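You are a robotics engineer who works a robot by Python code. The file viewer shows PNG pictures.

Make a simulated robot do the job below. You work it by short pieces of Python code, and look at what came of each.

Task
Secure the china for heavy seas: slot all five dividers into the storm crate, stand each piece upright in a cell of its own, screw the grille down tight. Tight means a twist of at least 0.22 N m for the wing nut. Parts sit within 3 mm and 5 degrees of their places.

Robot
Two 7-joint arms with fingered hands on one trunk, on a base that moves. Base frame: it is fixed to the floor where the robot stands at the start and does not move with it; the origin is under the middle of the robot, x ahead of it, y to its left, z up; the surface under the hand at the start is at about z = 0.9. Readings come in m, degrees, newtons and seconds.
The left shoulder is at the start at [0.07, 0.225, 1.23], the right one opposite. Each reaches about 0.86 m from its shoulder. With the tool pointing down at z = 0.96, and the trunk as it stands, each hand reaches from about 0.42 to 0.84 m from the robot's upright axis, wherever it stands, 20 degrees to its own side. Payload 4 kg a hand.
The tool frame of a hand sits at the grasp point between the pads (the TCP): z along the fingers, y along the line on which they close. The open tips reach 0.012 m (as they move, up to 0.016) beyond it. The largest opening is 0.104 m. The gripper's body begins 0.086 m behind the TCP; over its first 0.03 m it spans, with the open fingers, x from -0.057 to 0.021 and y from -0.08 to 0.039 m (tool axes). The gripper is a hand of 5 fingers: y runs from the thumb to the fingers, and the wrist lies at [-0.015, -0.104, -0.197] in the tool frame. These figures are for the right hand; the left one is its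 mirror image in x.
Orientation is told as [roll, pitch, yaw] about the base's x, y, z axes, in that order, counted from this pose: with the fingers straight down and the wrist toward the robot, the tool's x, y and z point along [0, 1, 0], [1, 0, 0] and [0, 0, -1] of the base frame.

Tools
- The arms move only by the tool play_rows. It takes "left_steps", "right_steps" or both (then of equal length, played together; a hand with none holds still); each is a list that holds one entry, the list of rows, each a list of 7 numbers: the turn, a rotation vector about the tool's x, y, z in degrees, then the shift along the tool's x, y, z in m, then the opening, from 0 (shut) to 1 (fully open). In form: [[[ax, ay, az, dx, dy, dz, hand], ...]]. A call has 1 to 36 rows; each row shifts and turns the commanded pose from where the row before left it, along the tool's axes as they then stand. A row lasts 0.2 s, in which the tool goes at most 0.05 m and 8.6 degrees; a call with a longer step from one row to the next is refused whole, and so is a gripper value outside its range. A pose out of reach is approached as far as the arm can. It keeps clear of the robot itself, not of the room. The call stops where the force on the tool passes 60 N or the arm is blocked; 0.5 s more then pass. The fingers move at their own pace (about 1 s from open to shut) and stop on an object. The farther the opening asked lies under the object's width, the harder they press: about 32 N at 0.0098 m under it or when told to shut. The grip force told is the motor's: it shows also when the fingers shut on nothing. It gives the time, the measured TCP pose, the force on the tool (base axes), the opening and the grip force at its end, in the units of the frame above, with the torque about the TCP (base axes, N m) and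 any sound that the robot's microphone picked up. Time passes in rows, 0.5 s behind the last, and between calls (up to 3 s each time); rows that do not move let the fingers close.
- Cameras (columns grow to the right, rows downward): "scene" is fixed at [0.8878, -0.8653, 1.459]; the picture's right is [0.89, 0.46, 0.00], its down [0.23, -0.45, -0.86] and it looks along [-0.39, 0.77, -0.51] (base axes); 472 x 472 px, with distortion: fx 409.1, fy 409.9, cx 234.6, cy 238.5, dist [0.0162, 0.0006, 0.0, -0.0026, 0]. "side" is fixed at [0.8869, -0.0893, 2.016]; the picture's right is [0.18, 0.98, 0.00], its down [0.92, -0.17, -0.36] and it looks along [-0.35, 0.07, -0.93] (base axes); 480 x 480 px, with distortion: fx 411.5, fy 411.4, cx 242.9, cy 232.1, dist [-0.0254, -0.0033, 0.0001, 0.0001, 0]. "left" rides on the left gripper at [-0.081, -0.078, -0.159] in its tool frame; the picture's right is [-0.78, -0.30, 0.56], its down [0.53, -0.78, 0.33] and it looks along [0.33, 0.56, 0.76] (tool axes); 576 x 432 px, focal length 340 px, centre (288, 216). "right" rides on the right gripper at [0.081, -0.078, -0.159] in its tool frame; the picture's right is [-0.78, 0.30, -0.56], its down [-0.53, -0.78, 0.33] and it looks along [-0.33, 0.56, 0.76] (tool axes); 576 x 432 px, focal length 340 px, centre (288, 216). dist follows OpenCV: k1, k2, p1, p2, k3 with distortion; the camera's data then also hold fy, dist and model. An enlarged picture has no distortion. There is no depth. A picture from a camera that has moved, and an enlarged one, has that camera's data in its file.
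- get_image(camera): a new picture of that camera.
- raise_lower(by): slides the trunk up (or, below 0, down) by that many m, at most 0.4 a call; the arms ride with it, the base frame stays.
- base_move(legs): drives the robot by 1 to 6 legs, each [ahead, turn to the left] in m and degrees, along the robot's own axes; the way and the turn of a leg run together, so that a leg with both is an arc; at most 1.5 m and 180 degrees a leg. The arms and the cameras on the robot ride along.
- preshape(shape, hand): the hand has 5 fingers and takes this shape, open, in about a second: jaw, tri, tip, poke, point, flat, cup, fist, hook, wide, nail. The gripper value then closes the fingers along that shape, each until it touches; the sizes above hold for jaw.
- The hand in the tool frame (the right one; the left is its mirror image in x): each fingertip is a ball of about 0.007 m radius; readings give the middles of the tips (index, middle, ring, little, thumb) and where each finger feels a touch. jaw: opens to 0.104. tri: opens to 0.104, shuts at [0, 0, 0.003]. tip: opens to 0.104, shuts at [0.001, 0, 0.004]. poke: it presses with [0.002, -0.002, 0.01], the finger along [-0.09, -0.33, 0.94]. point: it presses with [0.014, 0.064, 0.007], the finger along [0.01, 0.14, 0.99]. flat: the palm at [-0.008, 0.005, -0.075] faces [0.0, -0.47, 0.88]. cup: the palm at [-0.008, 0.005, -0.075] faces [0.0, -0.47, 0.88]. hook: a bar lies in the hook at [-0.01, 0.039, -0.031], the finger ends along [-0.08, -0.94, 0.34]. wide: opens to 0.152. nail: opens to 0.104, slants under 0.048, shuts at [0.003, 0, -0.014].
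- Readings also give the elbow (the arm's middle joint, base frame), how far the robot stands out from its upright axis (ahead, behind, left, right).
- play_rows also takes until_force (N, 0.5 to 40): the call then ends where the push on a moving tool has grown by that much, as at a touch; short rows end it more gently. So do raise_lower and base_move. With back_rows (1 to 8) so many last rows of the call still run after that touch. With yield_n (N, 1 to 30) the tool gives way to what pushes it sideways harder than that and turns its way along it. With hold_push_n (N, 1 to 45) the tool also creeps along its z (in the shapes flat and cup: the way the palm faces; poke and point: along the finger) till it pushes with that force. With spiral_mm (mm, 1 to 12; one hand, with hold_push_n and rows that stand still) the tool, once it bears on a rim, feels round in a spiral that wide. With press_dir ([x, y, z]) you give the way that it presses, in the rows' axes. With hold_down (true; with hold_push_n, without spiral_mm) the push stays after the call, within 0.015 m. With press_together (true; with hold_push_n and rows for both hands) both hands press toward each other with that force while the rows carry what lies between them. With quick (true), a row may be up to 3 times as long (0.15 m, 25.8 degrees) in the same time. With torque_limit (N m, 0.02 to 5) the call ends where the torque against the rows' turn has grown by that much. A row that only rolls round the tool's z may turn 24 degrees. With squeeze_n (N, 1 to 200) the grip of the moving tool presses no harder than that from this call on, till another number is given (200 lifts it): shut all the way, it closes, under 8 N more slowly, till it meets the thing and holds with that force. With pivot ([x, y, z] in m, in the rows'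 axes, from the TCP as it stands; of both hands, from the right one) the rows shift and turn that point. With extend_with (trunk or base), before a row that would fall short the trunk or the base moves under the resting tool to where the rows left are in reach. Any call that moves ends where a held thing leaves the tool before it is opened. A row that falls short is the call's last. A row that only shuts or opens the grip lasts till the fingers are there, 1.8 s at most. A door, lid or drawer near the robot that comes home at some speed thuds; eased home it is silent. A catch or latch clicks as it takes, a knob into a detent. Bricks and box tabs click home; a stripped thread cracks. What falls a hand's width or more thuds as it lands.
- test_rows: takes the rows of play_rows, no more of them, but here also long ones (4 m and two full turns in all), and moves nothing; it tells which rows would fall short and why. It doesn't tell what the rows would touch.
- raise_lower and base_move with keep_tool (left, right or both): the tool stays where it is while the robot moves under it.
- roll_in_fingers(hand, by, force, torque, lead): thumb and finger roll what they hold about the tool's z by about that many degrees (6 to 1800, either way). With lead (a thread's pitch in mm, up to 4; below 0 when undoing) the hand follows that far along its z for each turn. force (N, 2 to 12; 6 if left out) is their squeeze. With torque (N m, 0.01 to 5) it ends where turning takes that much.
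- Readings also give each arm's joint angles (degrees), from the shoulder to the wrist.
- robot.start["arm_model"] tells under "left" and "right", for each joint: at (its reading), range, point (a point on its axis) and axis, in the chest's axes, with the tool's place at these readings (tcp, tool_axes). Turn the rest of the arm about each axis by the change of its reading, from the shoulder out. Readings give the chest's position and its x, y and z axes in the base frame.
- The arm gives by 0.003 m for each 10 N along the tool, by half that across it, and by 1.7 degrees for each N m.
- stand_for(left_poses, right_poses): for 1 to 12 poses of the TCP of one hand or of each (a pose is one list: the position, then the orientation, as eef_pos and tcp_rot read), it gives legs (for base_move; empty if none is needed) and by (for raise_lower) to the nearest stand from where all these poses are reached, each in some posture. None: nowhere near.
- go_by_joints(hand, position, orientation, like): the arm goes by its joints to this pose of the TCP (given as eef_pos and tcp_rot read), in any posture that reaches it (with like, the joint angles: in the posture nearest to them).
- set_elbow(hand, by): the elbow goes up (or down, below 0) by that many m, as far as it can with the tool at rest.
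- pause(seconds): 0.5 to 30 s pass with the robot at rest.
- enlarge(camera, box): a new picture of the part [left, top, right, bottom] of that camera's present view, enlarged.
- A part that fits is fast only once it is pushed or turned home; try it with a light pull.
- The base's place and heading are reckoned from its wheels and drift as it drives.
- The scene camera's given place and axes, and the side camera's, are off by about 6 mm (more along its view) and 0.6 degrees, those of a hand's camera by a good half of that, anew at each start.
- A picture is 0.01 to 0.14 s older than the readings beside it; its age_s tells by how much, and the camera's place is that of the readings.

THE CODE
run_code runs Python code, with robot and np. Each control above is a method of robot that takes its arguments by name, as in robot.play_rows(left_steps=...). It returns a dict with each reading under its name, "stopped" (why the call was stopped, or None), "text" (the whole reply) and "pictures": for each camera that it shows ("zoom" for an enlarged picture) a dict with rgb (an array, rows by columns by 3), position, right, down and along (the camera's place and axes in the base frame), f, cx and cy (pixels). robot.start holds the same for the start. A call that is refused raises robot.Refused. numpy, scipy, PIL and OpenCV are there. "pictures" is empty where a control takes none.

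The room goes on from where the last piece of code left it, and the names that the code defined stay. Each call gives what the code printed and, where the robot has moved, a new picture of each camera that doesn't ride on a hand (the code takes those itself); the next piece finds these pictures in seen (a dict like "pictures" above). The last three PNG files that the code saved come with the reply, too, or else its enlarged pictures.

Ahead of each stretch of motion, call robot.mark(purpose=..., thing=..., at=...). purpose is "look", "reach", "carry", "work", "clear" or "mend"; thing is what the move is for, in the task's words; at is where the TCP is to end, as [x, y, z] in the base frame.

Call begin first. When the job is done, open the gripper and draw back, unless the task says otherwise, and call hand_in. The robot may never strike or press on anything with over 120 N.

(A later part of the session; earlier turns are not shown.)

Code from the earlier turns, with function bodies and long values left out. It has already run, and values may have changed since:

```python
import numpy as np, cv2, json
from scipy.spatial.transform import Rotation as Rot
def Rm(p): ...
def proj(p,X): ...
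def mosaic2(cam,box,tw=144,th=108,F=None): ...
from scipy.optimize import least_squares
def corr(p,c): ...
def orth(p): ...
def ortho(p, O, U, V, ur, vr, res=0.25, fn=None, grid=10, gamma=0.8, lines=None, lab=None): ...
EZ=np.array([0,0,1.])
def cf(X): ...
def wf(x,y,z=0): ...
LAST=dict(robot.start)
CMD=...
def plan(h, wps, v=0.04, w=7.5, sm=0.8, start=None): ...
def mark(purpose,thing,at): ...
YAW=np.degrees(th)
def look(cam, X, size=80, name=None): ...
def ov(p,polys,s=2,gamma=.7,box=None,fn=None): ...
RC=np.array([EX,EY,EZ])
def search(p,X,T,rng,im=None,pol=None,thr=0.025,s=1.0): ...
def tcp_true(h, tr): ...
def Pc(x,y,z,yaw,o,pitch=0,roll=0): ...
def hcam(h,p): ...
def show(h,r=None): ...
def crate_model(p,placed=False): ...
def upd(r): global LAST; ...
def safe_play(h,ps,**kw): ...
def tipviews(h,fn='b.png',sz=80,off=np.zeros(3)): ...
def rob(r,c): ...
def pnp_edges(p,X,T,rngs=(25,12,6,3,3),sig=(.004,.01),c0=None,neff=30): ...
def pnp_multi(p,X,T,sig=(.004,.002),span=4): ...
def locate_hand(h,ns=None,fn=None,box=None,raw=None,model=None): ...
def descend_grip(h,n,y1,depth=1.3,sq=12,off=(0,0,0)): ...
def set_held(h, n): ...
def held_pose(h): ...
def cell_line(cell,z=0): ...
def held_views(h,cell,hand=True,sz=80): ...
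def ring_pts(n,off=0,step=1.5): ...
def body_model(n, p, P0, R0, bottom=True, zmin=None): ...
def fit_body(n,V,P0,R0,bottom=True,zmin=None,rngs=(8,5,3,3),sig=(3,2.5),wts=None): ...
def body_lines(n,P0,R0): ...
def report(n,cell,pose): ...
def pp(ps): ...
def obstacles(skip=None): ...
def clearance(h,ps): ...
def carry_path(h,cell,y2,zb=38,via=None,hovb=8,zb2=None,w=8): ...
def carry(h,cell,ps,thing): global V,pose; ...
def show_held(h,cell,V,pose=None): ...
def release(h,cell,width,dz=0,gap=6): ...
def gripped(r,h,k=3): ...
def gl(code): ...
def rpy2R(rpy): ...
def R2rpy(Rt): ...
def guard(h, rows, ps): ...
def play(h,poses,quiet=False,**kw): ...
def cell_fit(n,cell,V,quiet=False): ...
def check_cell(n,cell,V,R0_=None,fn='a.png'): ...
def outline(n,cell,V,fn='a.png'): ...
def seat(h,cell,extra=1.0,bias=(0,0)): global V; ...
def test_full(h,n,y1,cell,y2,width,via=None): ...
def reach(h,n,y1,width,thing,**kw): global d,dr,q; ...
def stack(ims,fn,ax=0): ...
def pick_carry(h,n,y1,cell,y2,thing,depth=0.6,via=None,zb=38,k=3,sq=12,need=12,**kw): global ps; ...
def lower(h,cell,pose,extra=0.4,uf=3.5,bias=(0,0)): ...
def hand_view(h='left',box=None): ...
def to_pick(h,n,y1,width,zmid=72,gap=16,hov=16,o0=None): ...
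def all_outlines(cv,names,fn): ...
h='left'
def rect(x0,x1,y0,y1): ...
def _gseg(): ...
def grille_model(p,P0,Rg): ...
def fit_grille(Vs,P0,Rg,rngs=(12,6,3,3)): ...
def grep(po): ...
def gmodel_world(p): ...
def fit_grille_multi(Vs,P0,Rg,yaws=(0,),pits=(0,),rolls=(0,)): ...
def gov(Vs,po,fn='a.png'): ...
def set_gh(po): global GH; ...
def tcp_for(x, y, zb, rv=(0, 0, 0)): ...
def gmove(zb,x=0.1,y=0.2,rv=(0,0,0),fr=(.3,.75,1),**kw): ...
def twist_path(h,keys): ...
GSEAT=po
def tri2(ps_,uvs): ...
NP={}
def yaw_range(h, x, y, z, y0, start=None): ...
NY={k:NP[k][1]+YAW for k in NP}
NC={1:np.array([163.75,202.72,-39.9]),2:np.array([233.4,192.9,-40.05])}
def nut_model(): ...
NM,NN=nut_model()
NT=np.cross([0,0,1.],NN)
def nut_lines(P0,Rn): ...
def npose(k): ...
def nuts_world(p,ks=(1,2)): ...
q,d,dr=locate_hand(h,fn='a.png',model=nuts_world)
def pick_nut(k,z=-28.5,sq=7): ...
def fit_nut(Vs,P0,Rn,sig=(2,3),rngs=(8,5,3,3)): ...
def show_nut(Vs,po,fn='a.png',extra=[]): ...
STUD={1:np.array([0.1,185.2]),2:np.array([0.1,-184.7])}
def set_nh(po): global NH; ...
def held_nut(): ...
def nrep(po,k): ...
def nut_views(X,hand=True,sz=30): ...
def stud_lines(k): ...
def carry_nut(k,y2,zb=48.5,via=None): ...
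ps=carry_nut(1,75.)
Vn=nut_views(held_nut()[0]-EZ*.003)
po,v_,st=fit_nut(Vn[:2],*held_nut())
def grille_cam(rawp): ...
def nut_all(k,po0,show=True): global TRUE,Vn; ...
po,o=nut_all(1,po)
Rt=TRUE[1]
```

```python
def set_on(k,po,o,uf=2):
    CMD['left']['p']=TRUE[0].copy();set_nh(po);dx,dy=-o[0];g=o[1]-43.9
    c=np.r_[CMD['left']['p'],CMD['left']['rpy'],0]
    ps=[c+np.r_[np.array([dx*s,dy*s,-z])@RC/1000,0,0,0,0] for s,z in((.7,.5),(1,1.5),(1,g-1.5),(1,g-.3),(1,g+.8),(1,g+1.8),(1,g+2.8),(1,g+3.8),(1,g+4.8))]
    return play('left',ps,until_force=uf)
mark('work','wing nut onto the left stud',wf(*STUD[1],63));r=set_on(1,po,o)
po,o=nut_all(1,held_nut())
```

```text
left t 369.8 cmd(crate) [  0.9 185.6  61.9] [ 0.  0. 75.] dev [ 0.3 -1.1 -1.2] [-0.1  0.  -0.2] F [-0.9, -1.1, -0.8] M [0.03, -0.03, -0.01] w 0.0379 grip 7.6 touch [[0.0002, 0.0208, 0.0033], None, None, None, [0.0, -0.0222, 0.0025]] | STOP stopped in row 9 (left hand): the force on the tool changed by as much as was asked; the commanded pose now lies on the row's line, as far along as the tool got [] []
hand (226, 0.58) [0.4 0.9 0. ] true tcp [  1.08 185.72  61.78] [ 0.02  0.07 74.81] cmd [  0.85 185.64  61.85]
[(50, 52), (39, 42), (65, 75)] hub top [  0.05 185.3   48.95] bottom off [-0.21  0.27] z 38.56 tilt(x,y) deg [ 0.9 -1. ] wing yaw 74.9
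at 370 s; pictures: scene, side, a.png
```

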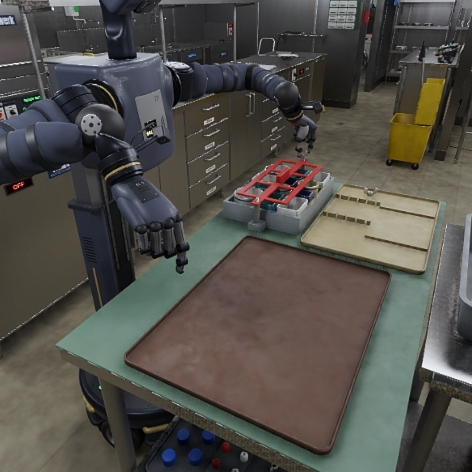

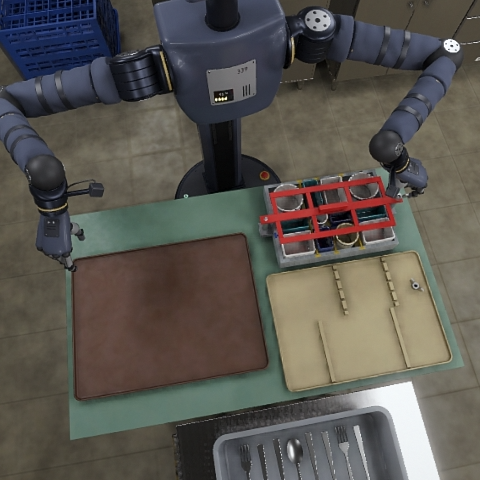

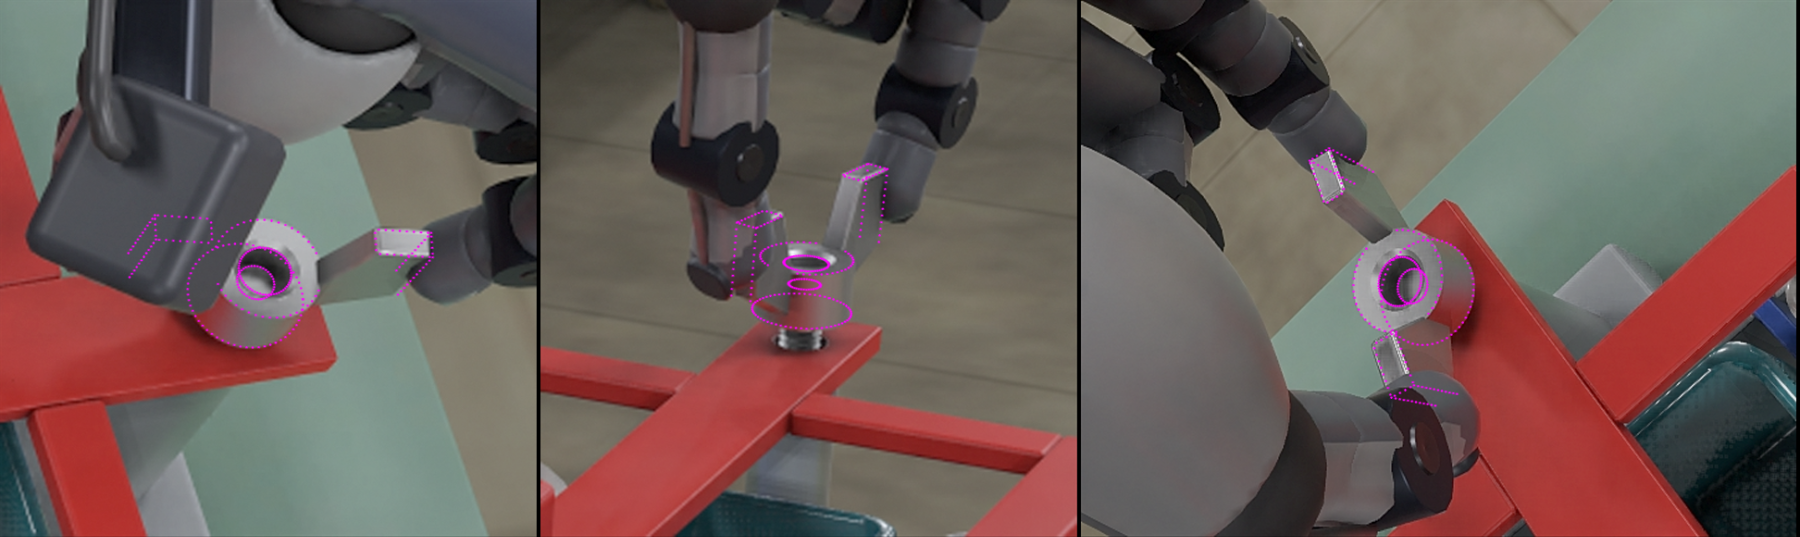

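```python
def turn(k,angs,**kw):
    # roll about the stud's axis, clockwise from above; keeps CMD
    hh='left';Rt=rpy2R(CMD[hh]['rpy']);pv=Rt.T@(wf(*STUD[k],cf(CMD[hh]['p'])[2])-CMD[hh]['p']);pv[2]=0
    rows=[[0.,0.,float(a_),0.,0.,0.,float(CMD[hh]['o'])] for a_ in angs];y0=CMD[hh]['rpy'][2];m0=LAST['left_tcp_rot'][2];z0=LAST['left_eef_pos'][2]
    t=robot.test_rows(left_steps=[rows])['text']
    if not t.startswith('every'): print('NOT MOVED',t[:300]);return None
    r=upd(robot.play_rows(left_steps=[rows],pivot=[float(x) for x in pv],**kw));done=float(np.sum(angs))
    if r['stopped']: done=(m0-r['left_tcp_rot'][2]-done/2+180)%360-180+done/2
    c=CMD[hh]['p']+Rt@pv;CMD[hh]['rpy']=CMD[hh]['rpy']-[0,0,done];CMD[hh]['p']=c-rpy2R(CMD[hh]['rpy'])@pv
    if 'hold_push_n' in kw: CMD[hh]['p'][2]+=r['left_eef_pos'][2]-z0
    print('turned',round(done,1),'pivot',(pv*1000).round(2));show(hh,r);return r
CMD[h]['p']=(CMD[h]['p']+TRUE[0])/2;set_nh(po)
r=turn(1,[0,0,0,5,10,15,15,15,15,15,10,5],hold_push_n=3,torque_limit=0.15);print(r['text'])
po,o=nut_all(1,held_nut())
```

```text
turned 105.0 pivot [ 0.72 -0.68  0.  ]
left t 372.6 cmd(crate) [  0.3 184.2  62.3] [  0.   0. -30.] dev [ 0.2  0.3 -1.1] [ 0.1  0.  -0.1] F [0.7, -0.9, 2.0] M [-0.01, -0.03, 0.03] w 0.0377 grip 6.8 touch [[0.0002, 0.0208, 0.0039], None, None, None, [-0.0005, -0.0218, 0.0027]]  [] []
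time: 372.6
left_eef_pos: [0.4795, 0.42, 1.0161]
left_tcp_rot: [0.1, 0.1, -30.1]
left_ft_force: [0.7, -0.9, 2.0]
left_moment: [-0.01, -0.03, 0.03]
left_width: 0.0377
left_grip_force: 6.8
left_shape: tip
left_fingertips: [[0.0002, 0.0254, 0.0038], [0.0075, -0.0012, -0.0591], [0.0259, -0.0053, -0.0641], [0.037, -0.0045, -0.0696], [-0.0005, -0.0287, 0.0031]]
left_touch: [[0.0002, 0.0208, 0.0039], -, -, -, [-0.0005, -0.0218, 0.0027]]
left_joint angles: [76.5, 89.1, -80.9, 113.6, 96.9, -50.0, -15.0]
left_elbow: [0.1002, 0.5646, 1.2332]
right_eef_pos: [0.5152, -0.4212, 1.0907]
right_tcp_rot: [0.0, -0.3, -15.1]
right_ft_force: [0.0, -0.2, 0.6]
right_moment: [-0.02, -0.02, -0.03]
right_width: 0.0618
right_grip_force: 0.1
right_shape: tip
right_fingertips: [[-0.0001, 0.0374, 0.0039], [-0.0089, -0.0036, -0.0474], [-0.0254, -0.0072, -0.0557], [-0.0361, -0.0087, -0.0619], [0.0007, -0.0389, 0.0025]]
right_joint angles: [126.7, 102.9, -110.9, 126.0, -113.5, 79.8, -135.9]
right_elbow: [0.1428, -0.5425, 1.1994]
left joints allow a turn about the tool's z of: [170.0, -160.0]
trunk travel left (down, up): [-0.732, 0.208]
robot x, y, heading: [0.058, 0.0039, 5.9]
stands out: [0.516, 0.27, 0.618, 0.618]
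chest position: [0.0592, 0.0022, 1.2366]
chest axes: [[0.995, 0.1003, -0.0002], [-0.1003, 0.995, 0.0005], [0.0002, -0.0005, 1.0]]
stops so far: 1, the hardest at 66 N
hand (262, 0.81) [-0.4  2.4 -0.7] true tcp [  1.38 184.09  59.85] [  0.25  -0.08 -30.26] cmd [  0.34 184.24  62.32]
[(31, 35), (46, 58), (53, 76)] hub top [  0.36 184.52  49.04] bottom off [ 0.24 -0.87] z 38.64 tilt(x,y) deg [0.1 1. ] wing yaw -30.7
at 373 s; pictures: scene, side, a.png
```

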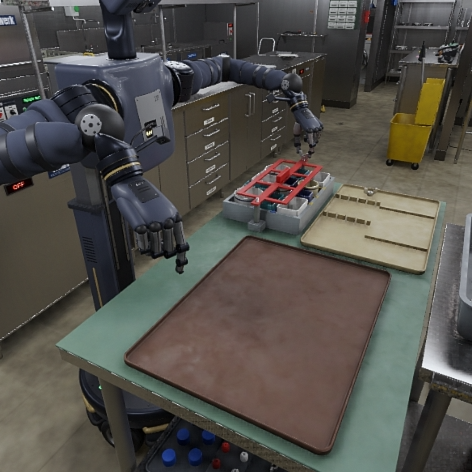

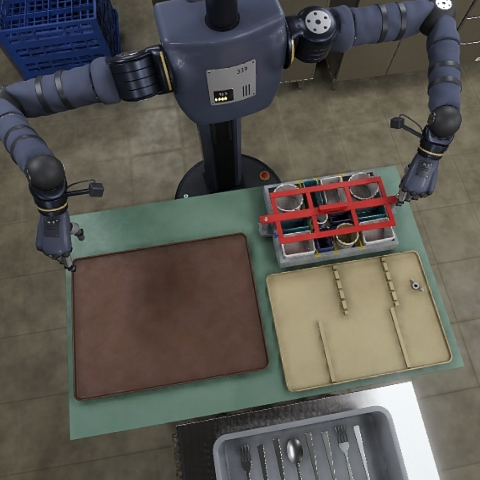

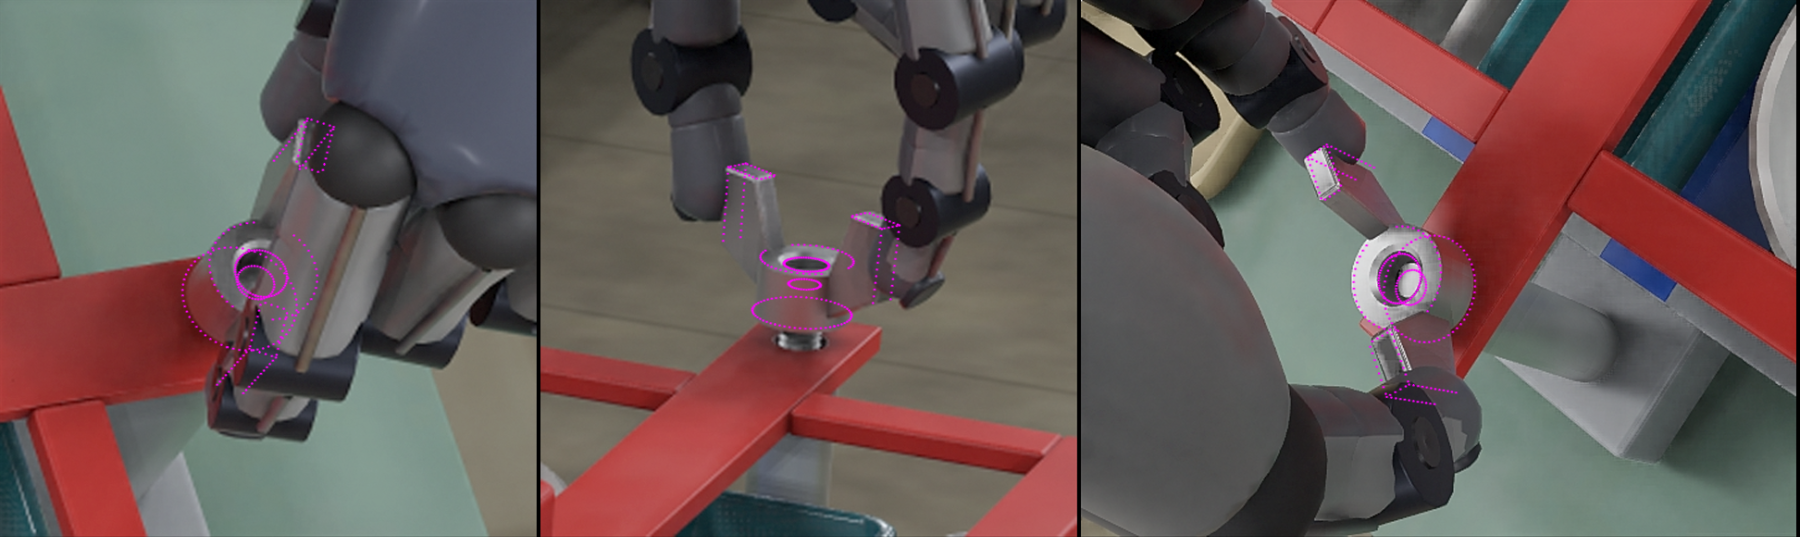

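```python
def nut_side(k,fn=None):
    pz=look('scene',wf(*STUD[k],42),24);dx_=np.cross(wf(*STUD[k],42)-pz['position'],EZ);dx_/=np.linalg.norm(dx_)
    return ortho(pz,wf(*STUD[k],0),dx_,-EZ,(-27,27),(-68,-24),.08,grid=5,fn=fn)
SIDE=[nut_side(1)]
r=turn(1,[6,12,16,16,16,16,16,16,16,13,7],hold_push_n=3,torque_limit=0.15)
po,o=nut_all(1,held_nut());SIDE.append(nut_side(1));stack(SIDE[-2:],'b.png',1);
```

```text
turned 150.0 pivot [ 0.72 -0.68  0.  ]
left t 375.3 cmd(crate) [ -0.6 185.9  59.9] [   0.    0. -180.] dev [ 0.3 -1.7 -1.1] [-0.2 -0.1  0. ] F [1.0, -1.4, 2.5] M [-0.01, 0.02, 0.01] w 0.0379 grip 7.4 touch [[-0.0001, 0.0204, 0.0036], None, None, None, [-0.0005, -0.0228, 0.0034]]  [] []
hand (203, 0.75) [1.5 1.7 0.5] true tcp [ -0.08 186.23  59.42] [   0.29    0.02 -179.94] cmd [ -0.59 185.91  59.92]
[(48, 56), (65, 72), (56, 72)] hub top [  0.12 185.43  47.89] bottom off [0.03 0.44] z 37.5 tilt(x,y) deg [-0.  -1.2] wing yaw -179.1
at 375 s; pictures: scene, side, a.png, b.png
```

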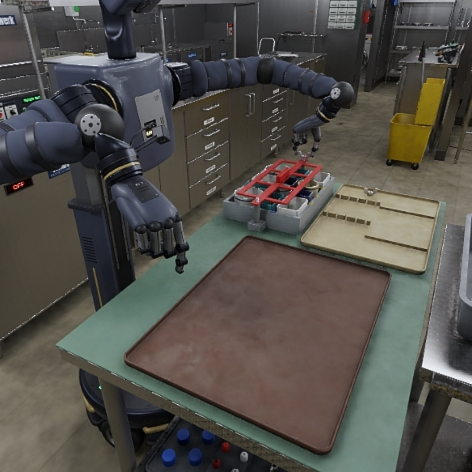

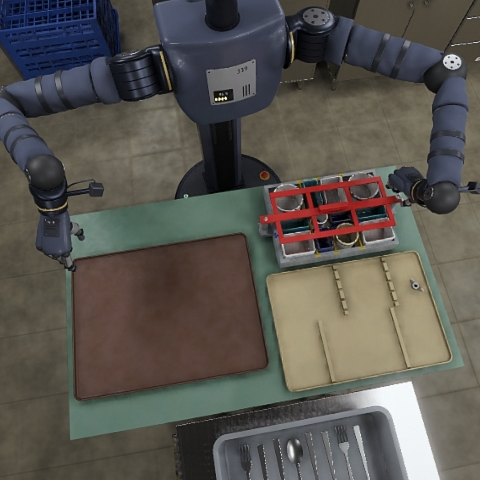

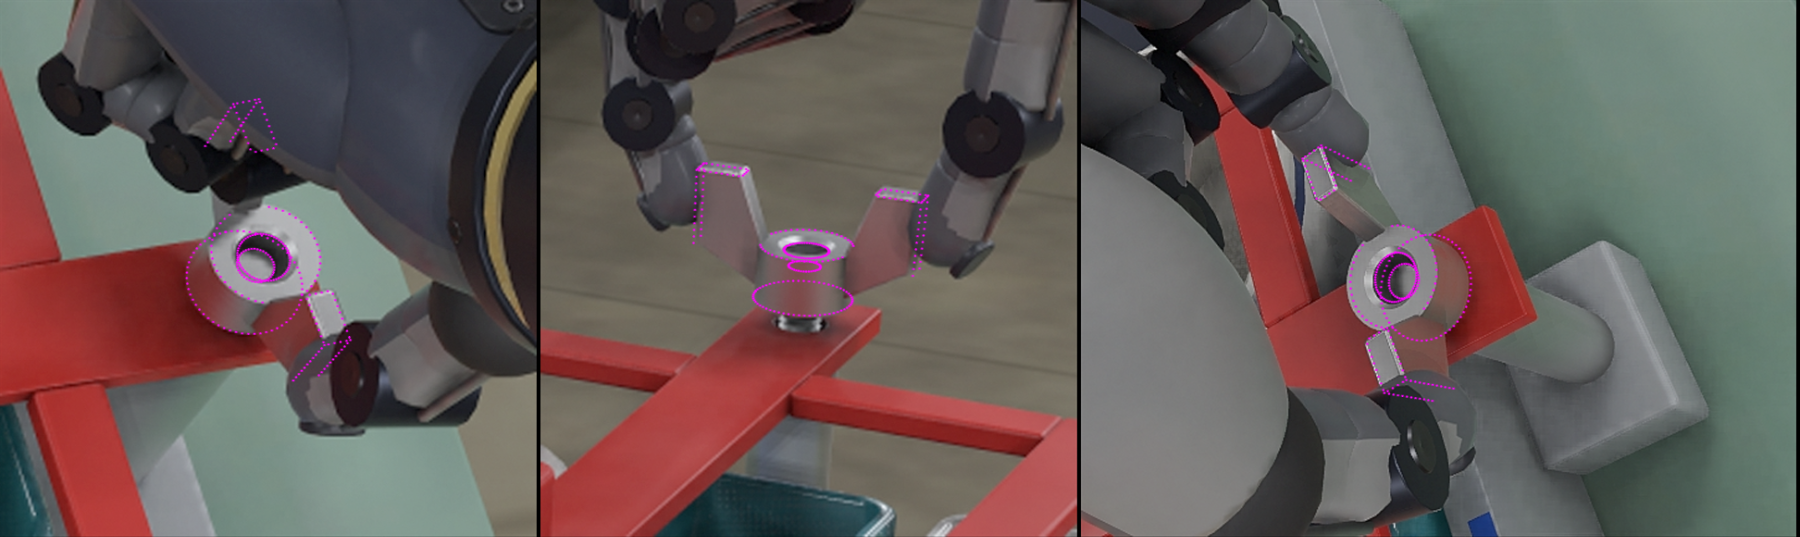

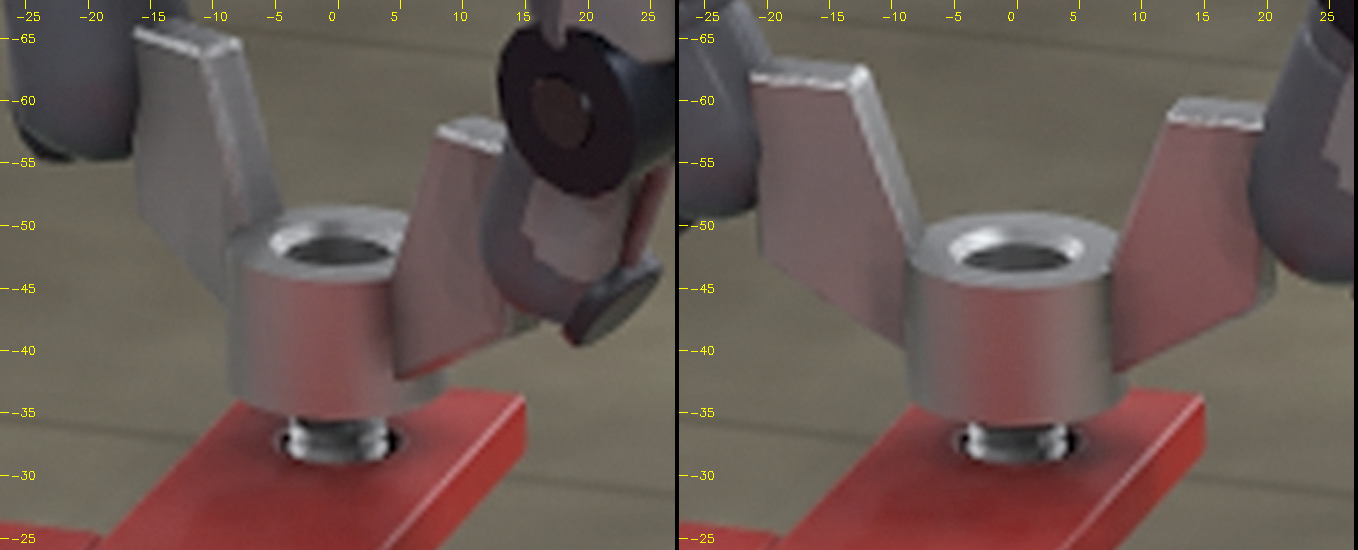

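```python
CMD[h]['p']=(CMD[h]['p']+TRUE[0])/2
g=np.r_[CMD[h]['p'],CMD[h]['rpy'],62/104];r=play(h,[g]);TH=np.array(r['left_fingertips'][4])*1000;print(TH)
TH=np.array([0,-38.,3.])
def thumb_pose(k,r_,ang,z,yaw):
    X=wf(STUD[k][0]+r_*np.cos(np.radians(ang)),STUD[k][1]+r_*np.sin(np.radians(ang)),z);return np.r_[X-rpy2R([0,0,yaw])@TH/1000,0,0,yaw,62/104]
CR_={}
def crank_rows(k,a0,turns,z0,y0,y1,step=30,R=19.3,pitch=1.25):
    n=int(round(turns*360/step));return [thumb_pose(k,R,a0-turns*360*i/n,z0-pitch*turns*i/n,y0+(y1-y0)*i/n) for i in range(1,n+1)]
w0=1.7;zt=47.9+7
ps=[thumb_pose(1,36,w0+10,zt+.7,-180),thumb_pose(1,31,w0+30,zt,-178),thumb_pose(1,24,w0+47,zt,-175),thumb_pose(1,19.5,w0+45,zt,-171),thumb_pose(1,19.3,w0+28,zt,-166)]+crank_rows(1,w0+28,2,zt,-166,-50)
ps=np.array(ps);mark('work','wing nut down the left stud',ps[-1,:3]);r=safe_play(h,ps);print(r['left_fingertips'])
CR_.update(a=w0+28-720,z=zt-2.5)
def nut_find(k,zs,yaws):
    Vs=nut_views(wf(*STUD[k],44),hand=False);best=None
    for z in zs:
        for yw in yaws:
            po,v_,st=fit_nut(Vs,wf(*STUD[k],z),Rot.from_euler('z',yw,degrees=True).as_matrix(),sig=(1,5),rngs=(8,5,3));s=sum(x[0] for x in st)
            if best is None or s>best[0]: best=(s,po,st)
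    print(best[2],end=' ');nrep(best[1],k);show_nut(Vs,best[1]);return best[1]
po=nut_find(1,(45.4,46.5),np.arange(-40,21,6));SIDE.append(nut_side(1));stack(SIDE[-2:],'b.png',1);
```

```text
left t 376.8 cmd(crate) [ -0.3 186.1  59.7] [   0.    0. -180.] dev [ 0.3 -0.8 -0.8] [-0.3  0.1  0.2] F [-0.2, -0.1, -0.2] M [-0.04, 0.01, 0.02] w 0.063 grip 0.1 touch None  [('left_mean force', [0.05, -0.37, 0.6])] []
[ -0.2 -39.3   3.3]
left t 383.1 cmd(crate) [ 41.7 166.   55.4] [  0.   0. -50.] dev [ 1.1 -0.3 -1.8] [ 0.1 -0.  -0.2] F [-1.7, 1.8, -1.3] M [-0.03, 0.0, 0.0] w 0.0655 grip 0.0 touch [None, None, None, None, [-0.0023, -0.0372, 0.0033]]  [] []
[[-0.0006, 0.0386, 0.0033], [0.0091, -0.0036, -0.0468], [0.0253, -0.0077, -0.0549], [0.0359, -0.0087, -0.0618], [0.0005, -0.0433, 0.0031]]
[(44, 46), (62, 72)] hub top [ -0.02 184.93  45.64] bottom off [-0.4  -0.17] z 35.25 tilt(x,y) deg [ 1.6 -0.6] wing yaw 16.5
at 384 s; pictures: scene, side, a.png, b.png
```

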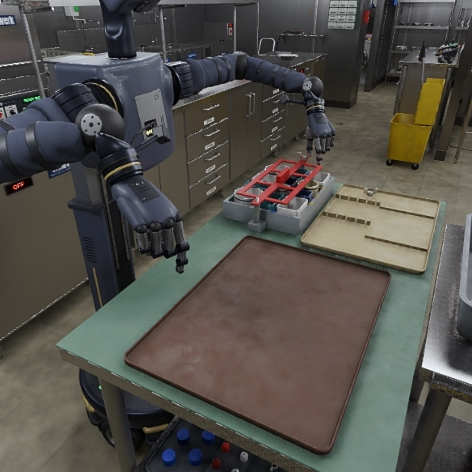

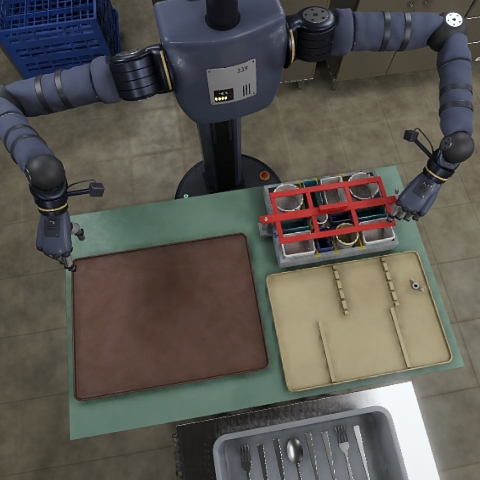

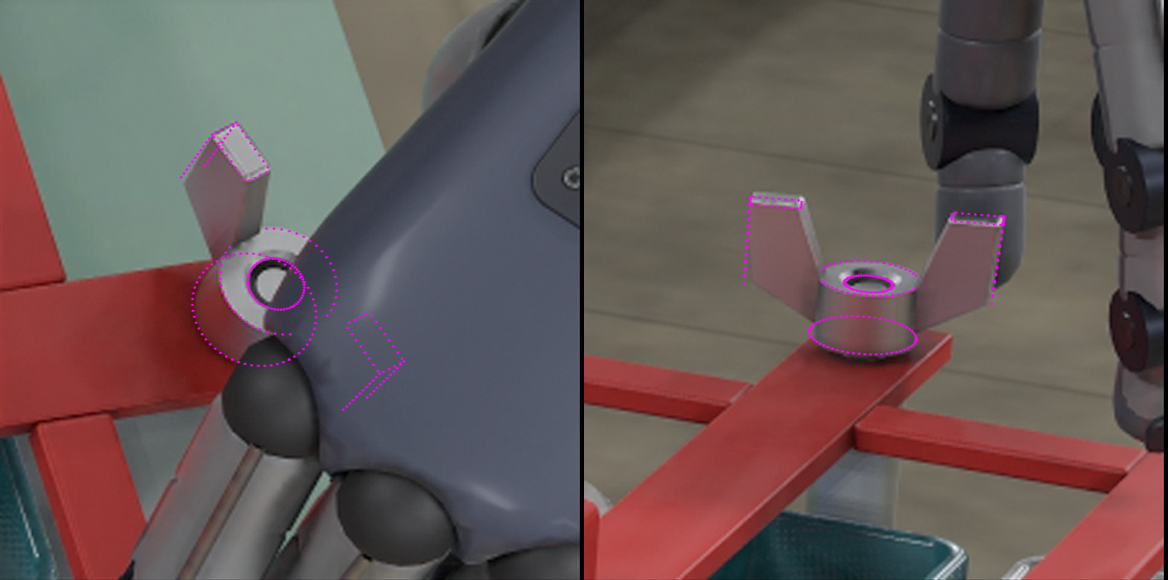

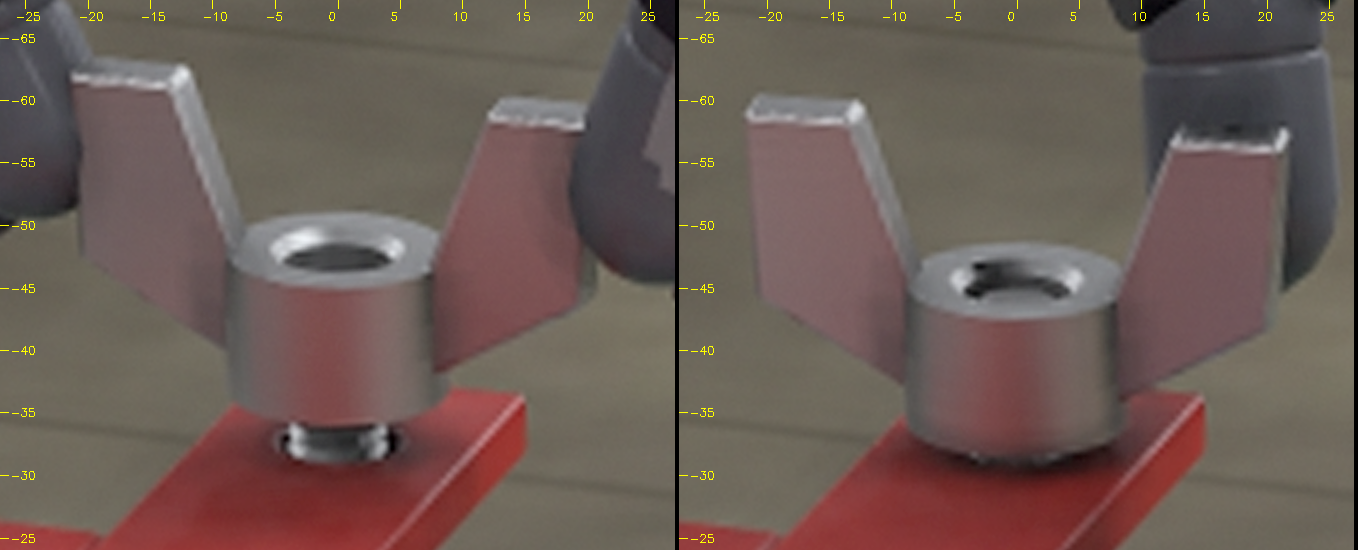

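```python
ps=np.array(crank_rows(1,CR_['a'],1.3,CR_['z'],-50,72,step=27));r=safe_play(h,ps);print(r['left_fingertips'])
CR_.update(a=CR_['a']-468,z=CR_['z']-1.6)
po=nut_find(1,(44.,),np.arange(50,131,6));SIDE.append(nut_side(1));stack(SIDE[-2:],'b.png',1);
```

```text
left t 387.7 cmd(crate) [ 15.2 202.6  53.8] [ 0.  0. 72.] dev [ 1.9 -0.7 -2.5] [ 0.1 -0.6 -0. ] F [2.1, 0.6, 0.2] M [0.01, 0.0, 0.04] w 0.062 grip 0.1 touch [None, None, None, None, [0.003, -0.0435, -0.0053]]  [] []
[[-0.0006, 0.0386, 0.0033], [0.0091, -0.0036, -0.0468], [0.0253, -0.0077, -0.0549], [0.0359, -0.0087, -0.0618], [-0.0042, -0.0395, 0.0037]]
[(16, 21), (38, 45)] hub top [  0.51 184.74  44.38] bottom off [-0.06 -0.3 ] z 34.0 tilt(x,y) deg [ 2.6 -0.8] wing yaw 84.4
at 388 s; pictures: scene, side, a.png, b.png
```

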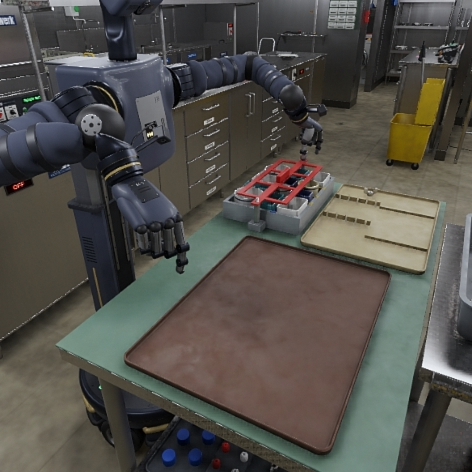

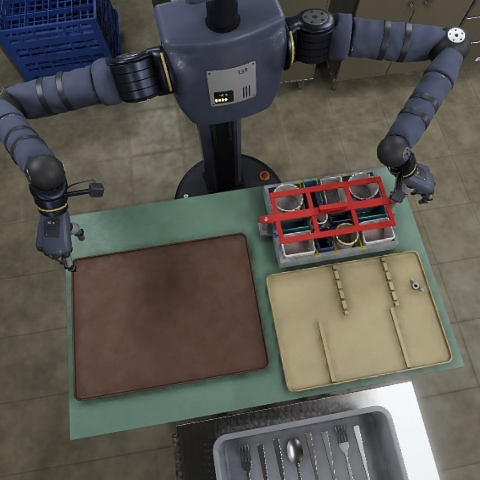

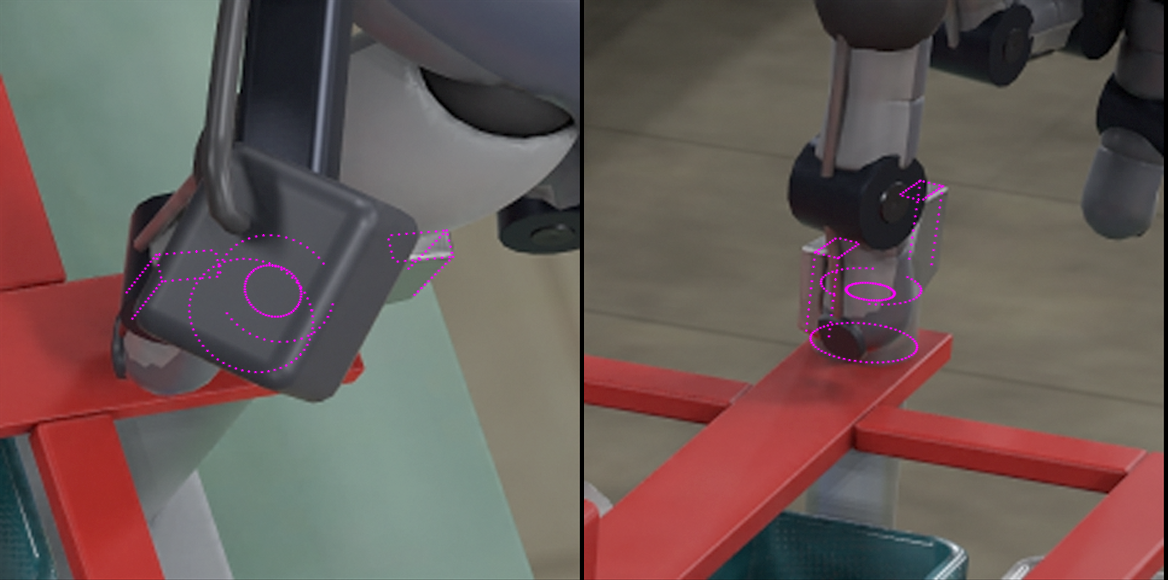

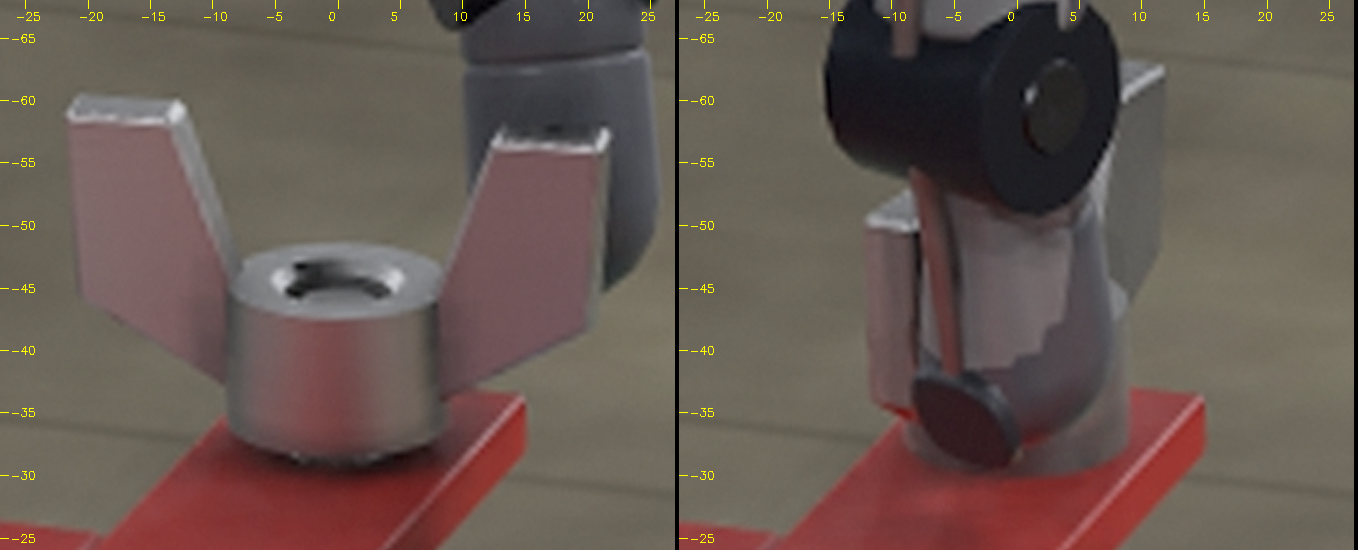

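```python
def regrip(k,wy,a_th,zt,z):
    # thumb from behind the wing (at crate angle a_th) to the wing's end; wy: world yaw of the wings = hand yaw
    y0=CMD['left']['rpy'][2];aw=wy-YAW+180;aw+=360*np.round((a_th-20-aw)/360);Y=lambda s:y0+(wy-y0)*s
    return np.array([thumb_pose(k,21,aw+36,zt,Y(.15)),thumb_pose(k,29,aw+32,zt+.5,Y(.45)),thumb_pose(k,36,aw+16,z-3,Y(.8)),thumb_pose(k,37.5,aw+4,z-3,Y(1)),thumb_pose(k,37.5,aw,z-3,Y(1))])
ps=regrip(1,84.4,CR_['a'],CR_['z'],54.8);pp(ps);mark('work','wing nut tight on the left stud',ps[-1,:3]);r=safe_play(h,ps);print(r['left_fingertips'])
po,o=nut_all(1,po);print('tcp off stud',(cf(TRUE[0])[:2]-STUD[1]).round(2))
T_=TRUE[0]+np.array(r['left_fingertips'])[[0,4]]@TRUE[1].T;print([(po[1].T@(t-po[0])*1000).round(1) for t in T_])
```

```text
[[ 21.02 203.89  53.8    0.     0.    73.86   0.6 ]
 [ 21.   196.64  54.3    0.     0.    77.58   0.6 ]
 [ 11.91 187.59  54.8    0.     0.    81.92   0.6 ]
 [  2.76 185.57  54.8    0.     0.    84.4    0.6 ]
 [  0.14 185.7   54.8    0.     0.    84.4    0.6 ]]
left t 389.5 cmd(crate) [  0.1 185.7  54.8] [ 0.   0.  84.4] dev [-0.4 -0.6 -0.2] [ 0.1 -0.2  0.2] F [0.1, 0.4, -0.7] M [-0.01, 0.0, 0.0] w 0.0646 grip 0.1 touch None  [] []
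[[-0.0006, 0.0386, 0.0033], [0.0091, -0.0036, -0.0468], [0.0253, -0.0077, -0.0549], [0.0359, -0.0087, -0.0618], [-0.0002, -0.0393, 0.003]]
hand (209, 0.66) [-0.7  1.7  1.3] true tcp [  0.97 185.58  54.29] [-0.21 -0.08 84.34] cmd [  0.14 185.7   54.8 ]
[(24, 32), (39, 46), (56, 65)] hub top [  0.69 185.31  44.26] bottom off [-0.24  0.29] z 33.9 tilt(x,y) deg [ 4.6 -1. ] wing yaw 84.1
tcp off stud [0.87 0.38]
[array([39. , -0.2,  6.4]), array([-38.9,  -0. ,   7.4])]
at 390 s; pictures: scene, side, a.png
```

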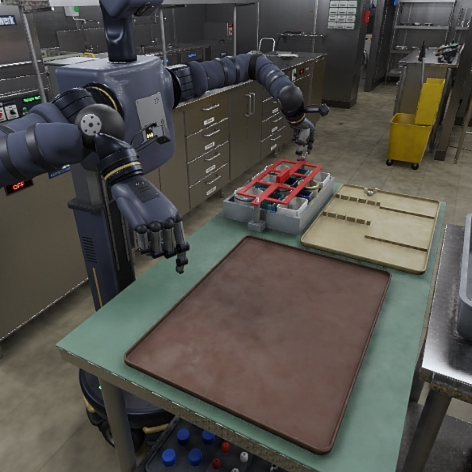

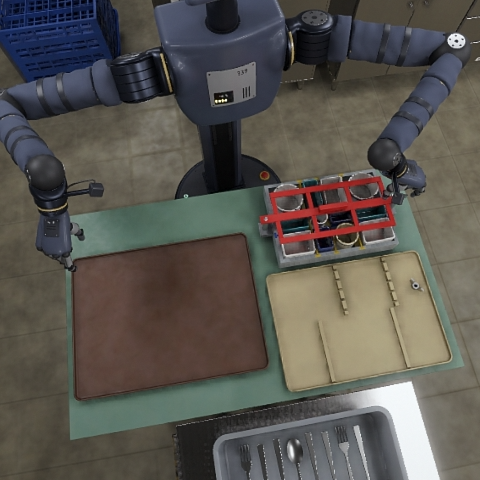

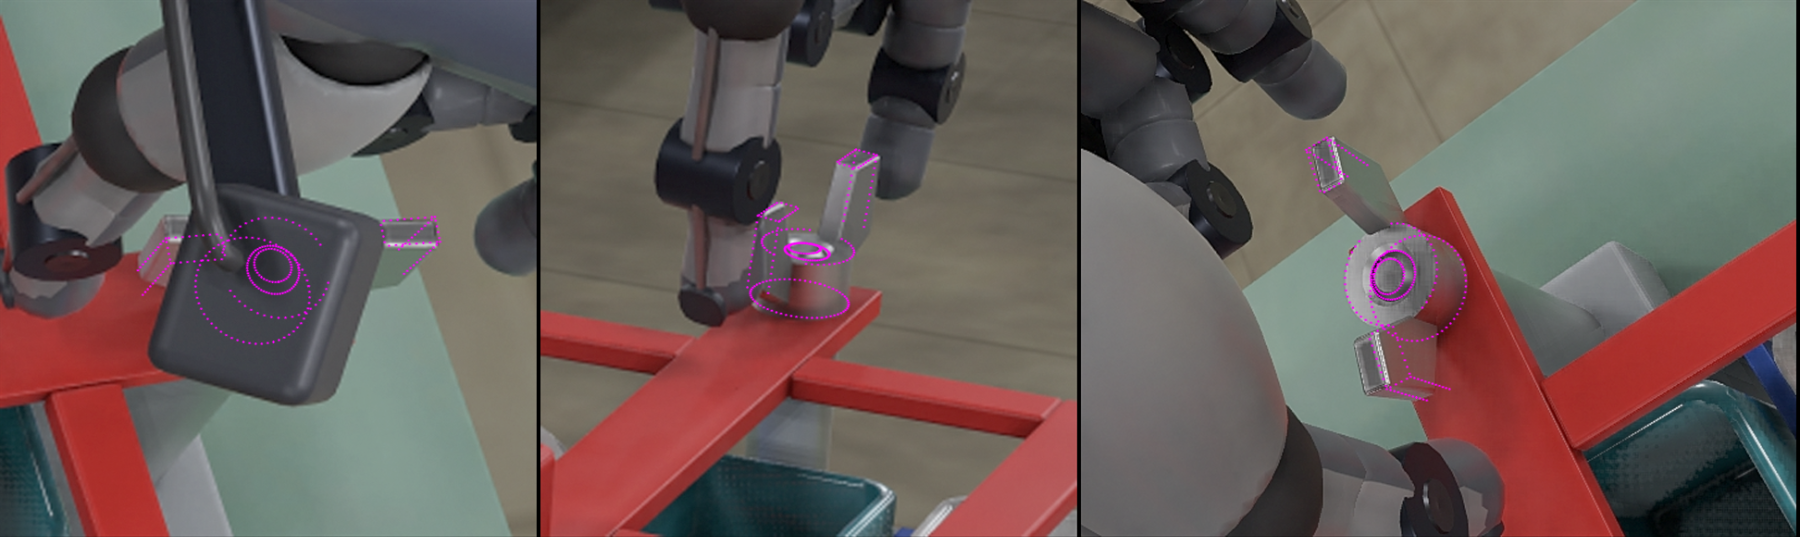

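```python
def nut_yaw(k,Vs,z,yaws):
    best=None
    for yw in yaws:
        po,v_,st=fit_nut(Vs,wf(*STUD[k],z),Rot.from_euler('z',yw,degrees=True).as_matrix(),sig=(.4,1),rngs=(5,3,3));tl=np.degrees(np.hypot(*po[1][:2,2]));s=sum(x[0] for x in st)-3*tl
        if best is None or s>best[0]: best=(s,po,st)
    print(best[2],end=' ');nrep(best[1],k);show_nut(Vs,best[1]);return best[1]
po=nut_yaw(1,Vn,44.,np.arange(74,95,1.5))
print([(po[1].T@(t-po[0])*1000).round(1) for t in T_])
```

```text
[(30, 36), (36, 45), (71, 79)] hub top [  0.34 185.38  43.93] bottom off [0.15 0.21] z 33.53 tilt(x,y) deg [ 0.5 -0.2] wing yaw 77.9
[array([38.8,  3.2,  7. ]), array([-38.7,  -5.1,   7.4])]
at 390 s; pictures: a.png
```

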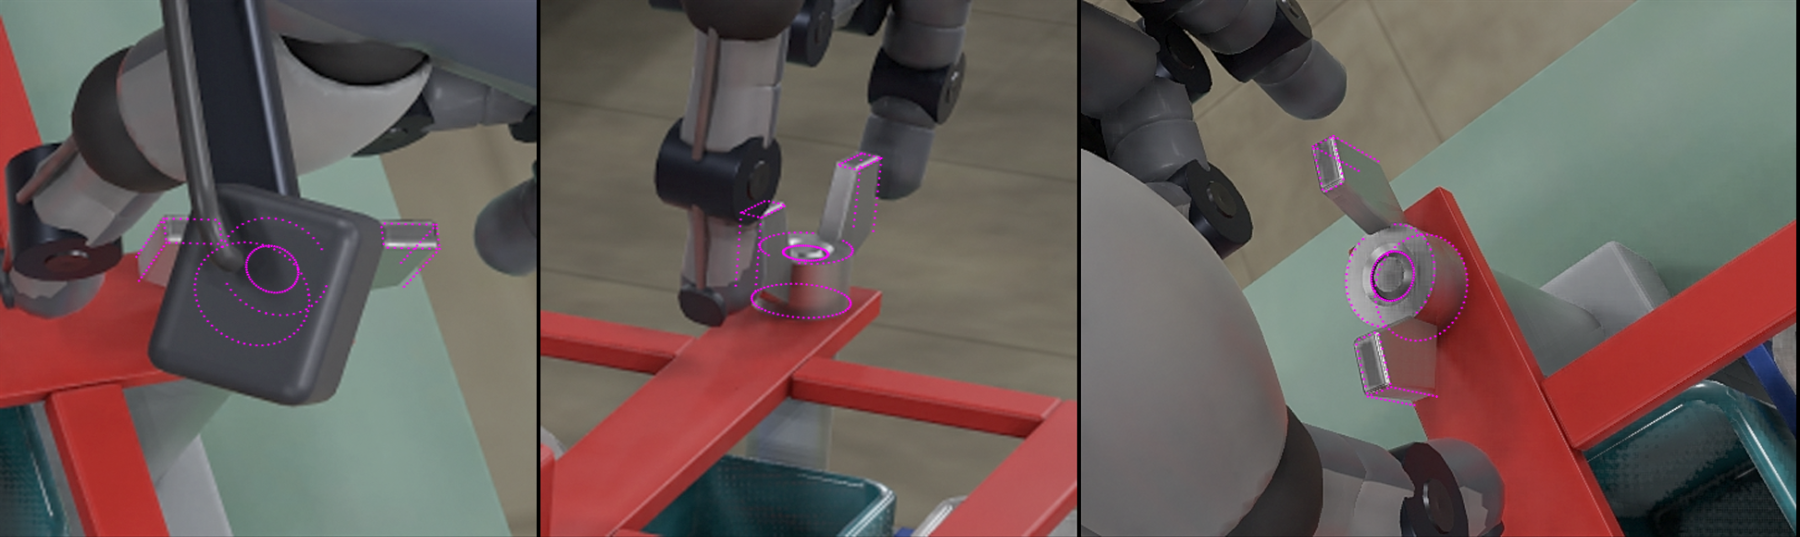

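```python
CMD[h]['p']=TRUE[0].copy();wy=79.6;u=np.array([np.cos(np.radians(wy)),np.sin(np.radians(wy))])
ps=np.array([Pc(*(STUD[1]+.5*u),54.2,wy+1,56/104),Pc(*(STUD[1]+.5*u),54.2,wy,52/104)]);r=play(h,ps,quiet=True)
g=ps[-1].copy();g[6]=0;r=play(h,[g,g],squeeze_n=14);print(r['left_fingertips'])
if gripped(r,h,2):
    r=turn(1,[3]+[5]*23,torque_limit=0.12);print(r['left_fingertips'])
    Vn=nut_views(wf(*STUD[1],44));stack([ov(p_,[],580/p_['rgb'].shape[0],gamma=.8) for p_ in Vn],'a.png',1)
```

```text
left t 391.9 cmd(crate) [  0.2 185.7  54.2] [ 0.   0.  79.6] dev [-1.1 -0.7 -2.3] [ 0.1 -0.   0.2] F [-1.0, -0.3, 0.6] M [0.01, -0.03, 0.04] w 0.0359 grip 14.4 touch [[-0.0001, 0.0202, 0.0042], None, None, None, [0.0001, -0.0235, 0.003]]  [('left_mean force', [-0.35, 0.12, 0.17])] []
[[-0.0005, 0.0241, 0.0042], [0.0096, -0.0035, -0.0535], [0.0251, -0.007, -0.0624], [0.0366, -0.0078, -0.067], [-0.0006, -0.0278, 0.0038]]
turned 53.6 pivot [ 0.01 -0.5   0.  ]
left t 395.4 cmd(crate) [  0.5 185.4  54.2] [ 0.  0. 26.] dev [ 0.8 -0.4 -1.1] [ 0.4 -0.   0.2] F [0.3, 0.3, 0.0] M [0.01, -0.03, 0.07] w 0.0364 grip 14.0 touch [[-0.0008, 0.0217, 0.0043], None, None, None, [-0.0006, -0.0224, 0.0028]] | STOP stopped in row 12 (left hand): the torque grew by the amount asked; the commanded pose is now the measured one [] []
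[[0.0002, 0.025, 0.004], [0.0092, -0.0026, -0.0586], [0.0247, -0.0053, -0.0665], [0.0368, -0.0049, -0.0715], [-0.0017, -0.0271, 0.003]]
at 395 s; pictures: scene, side, a.png
```

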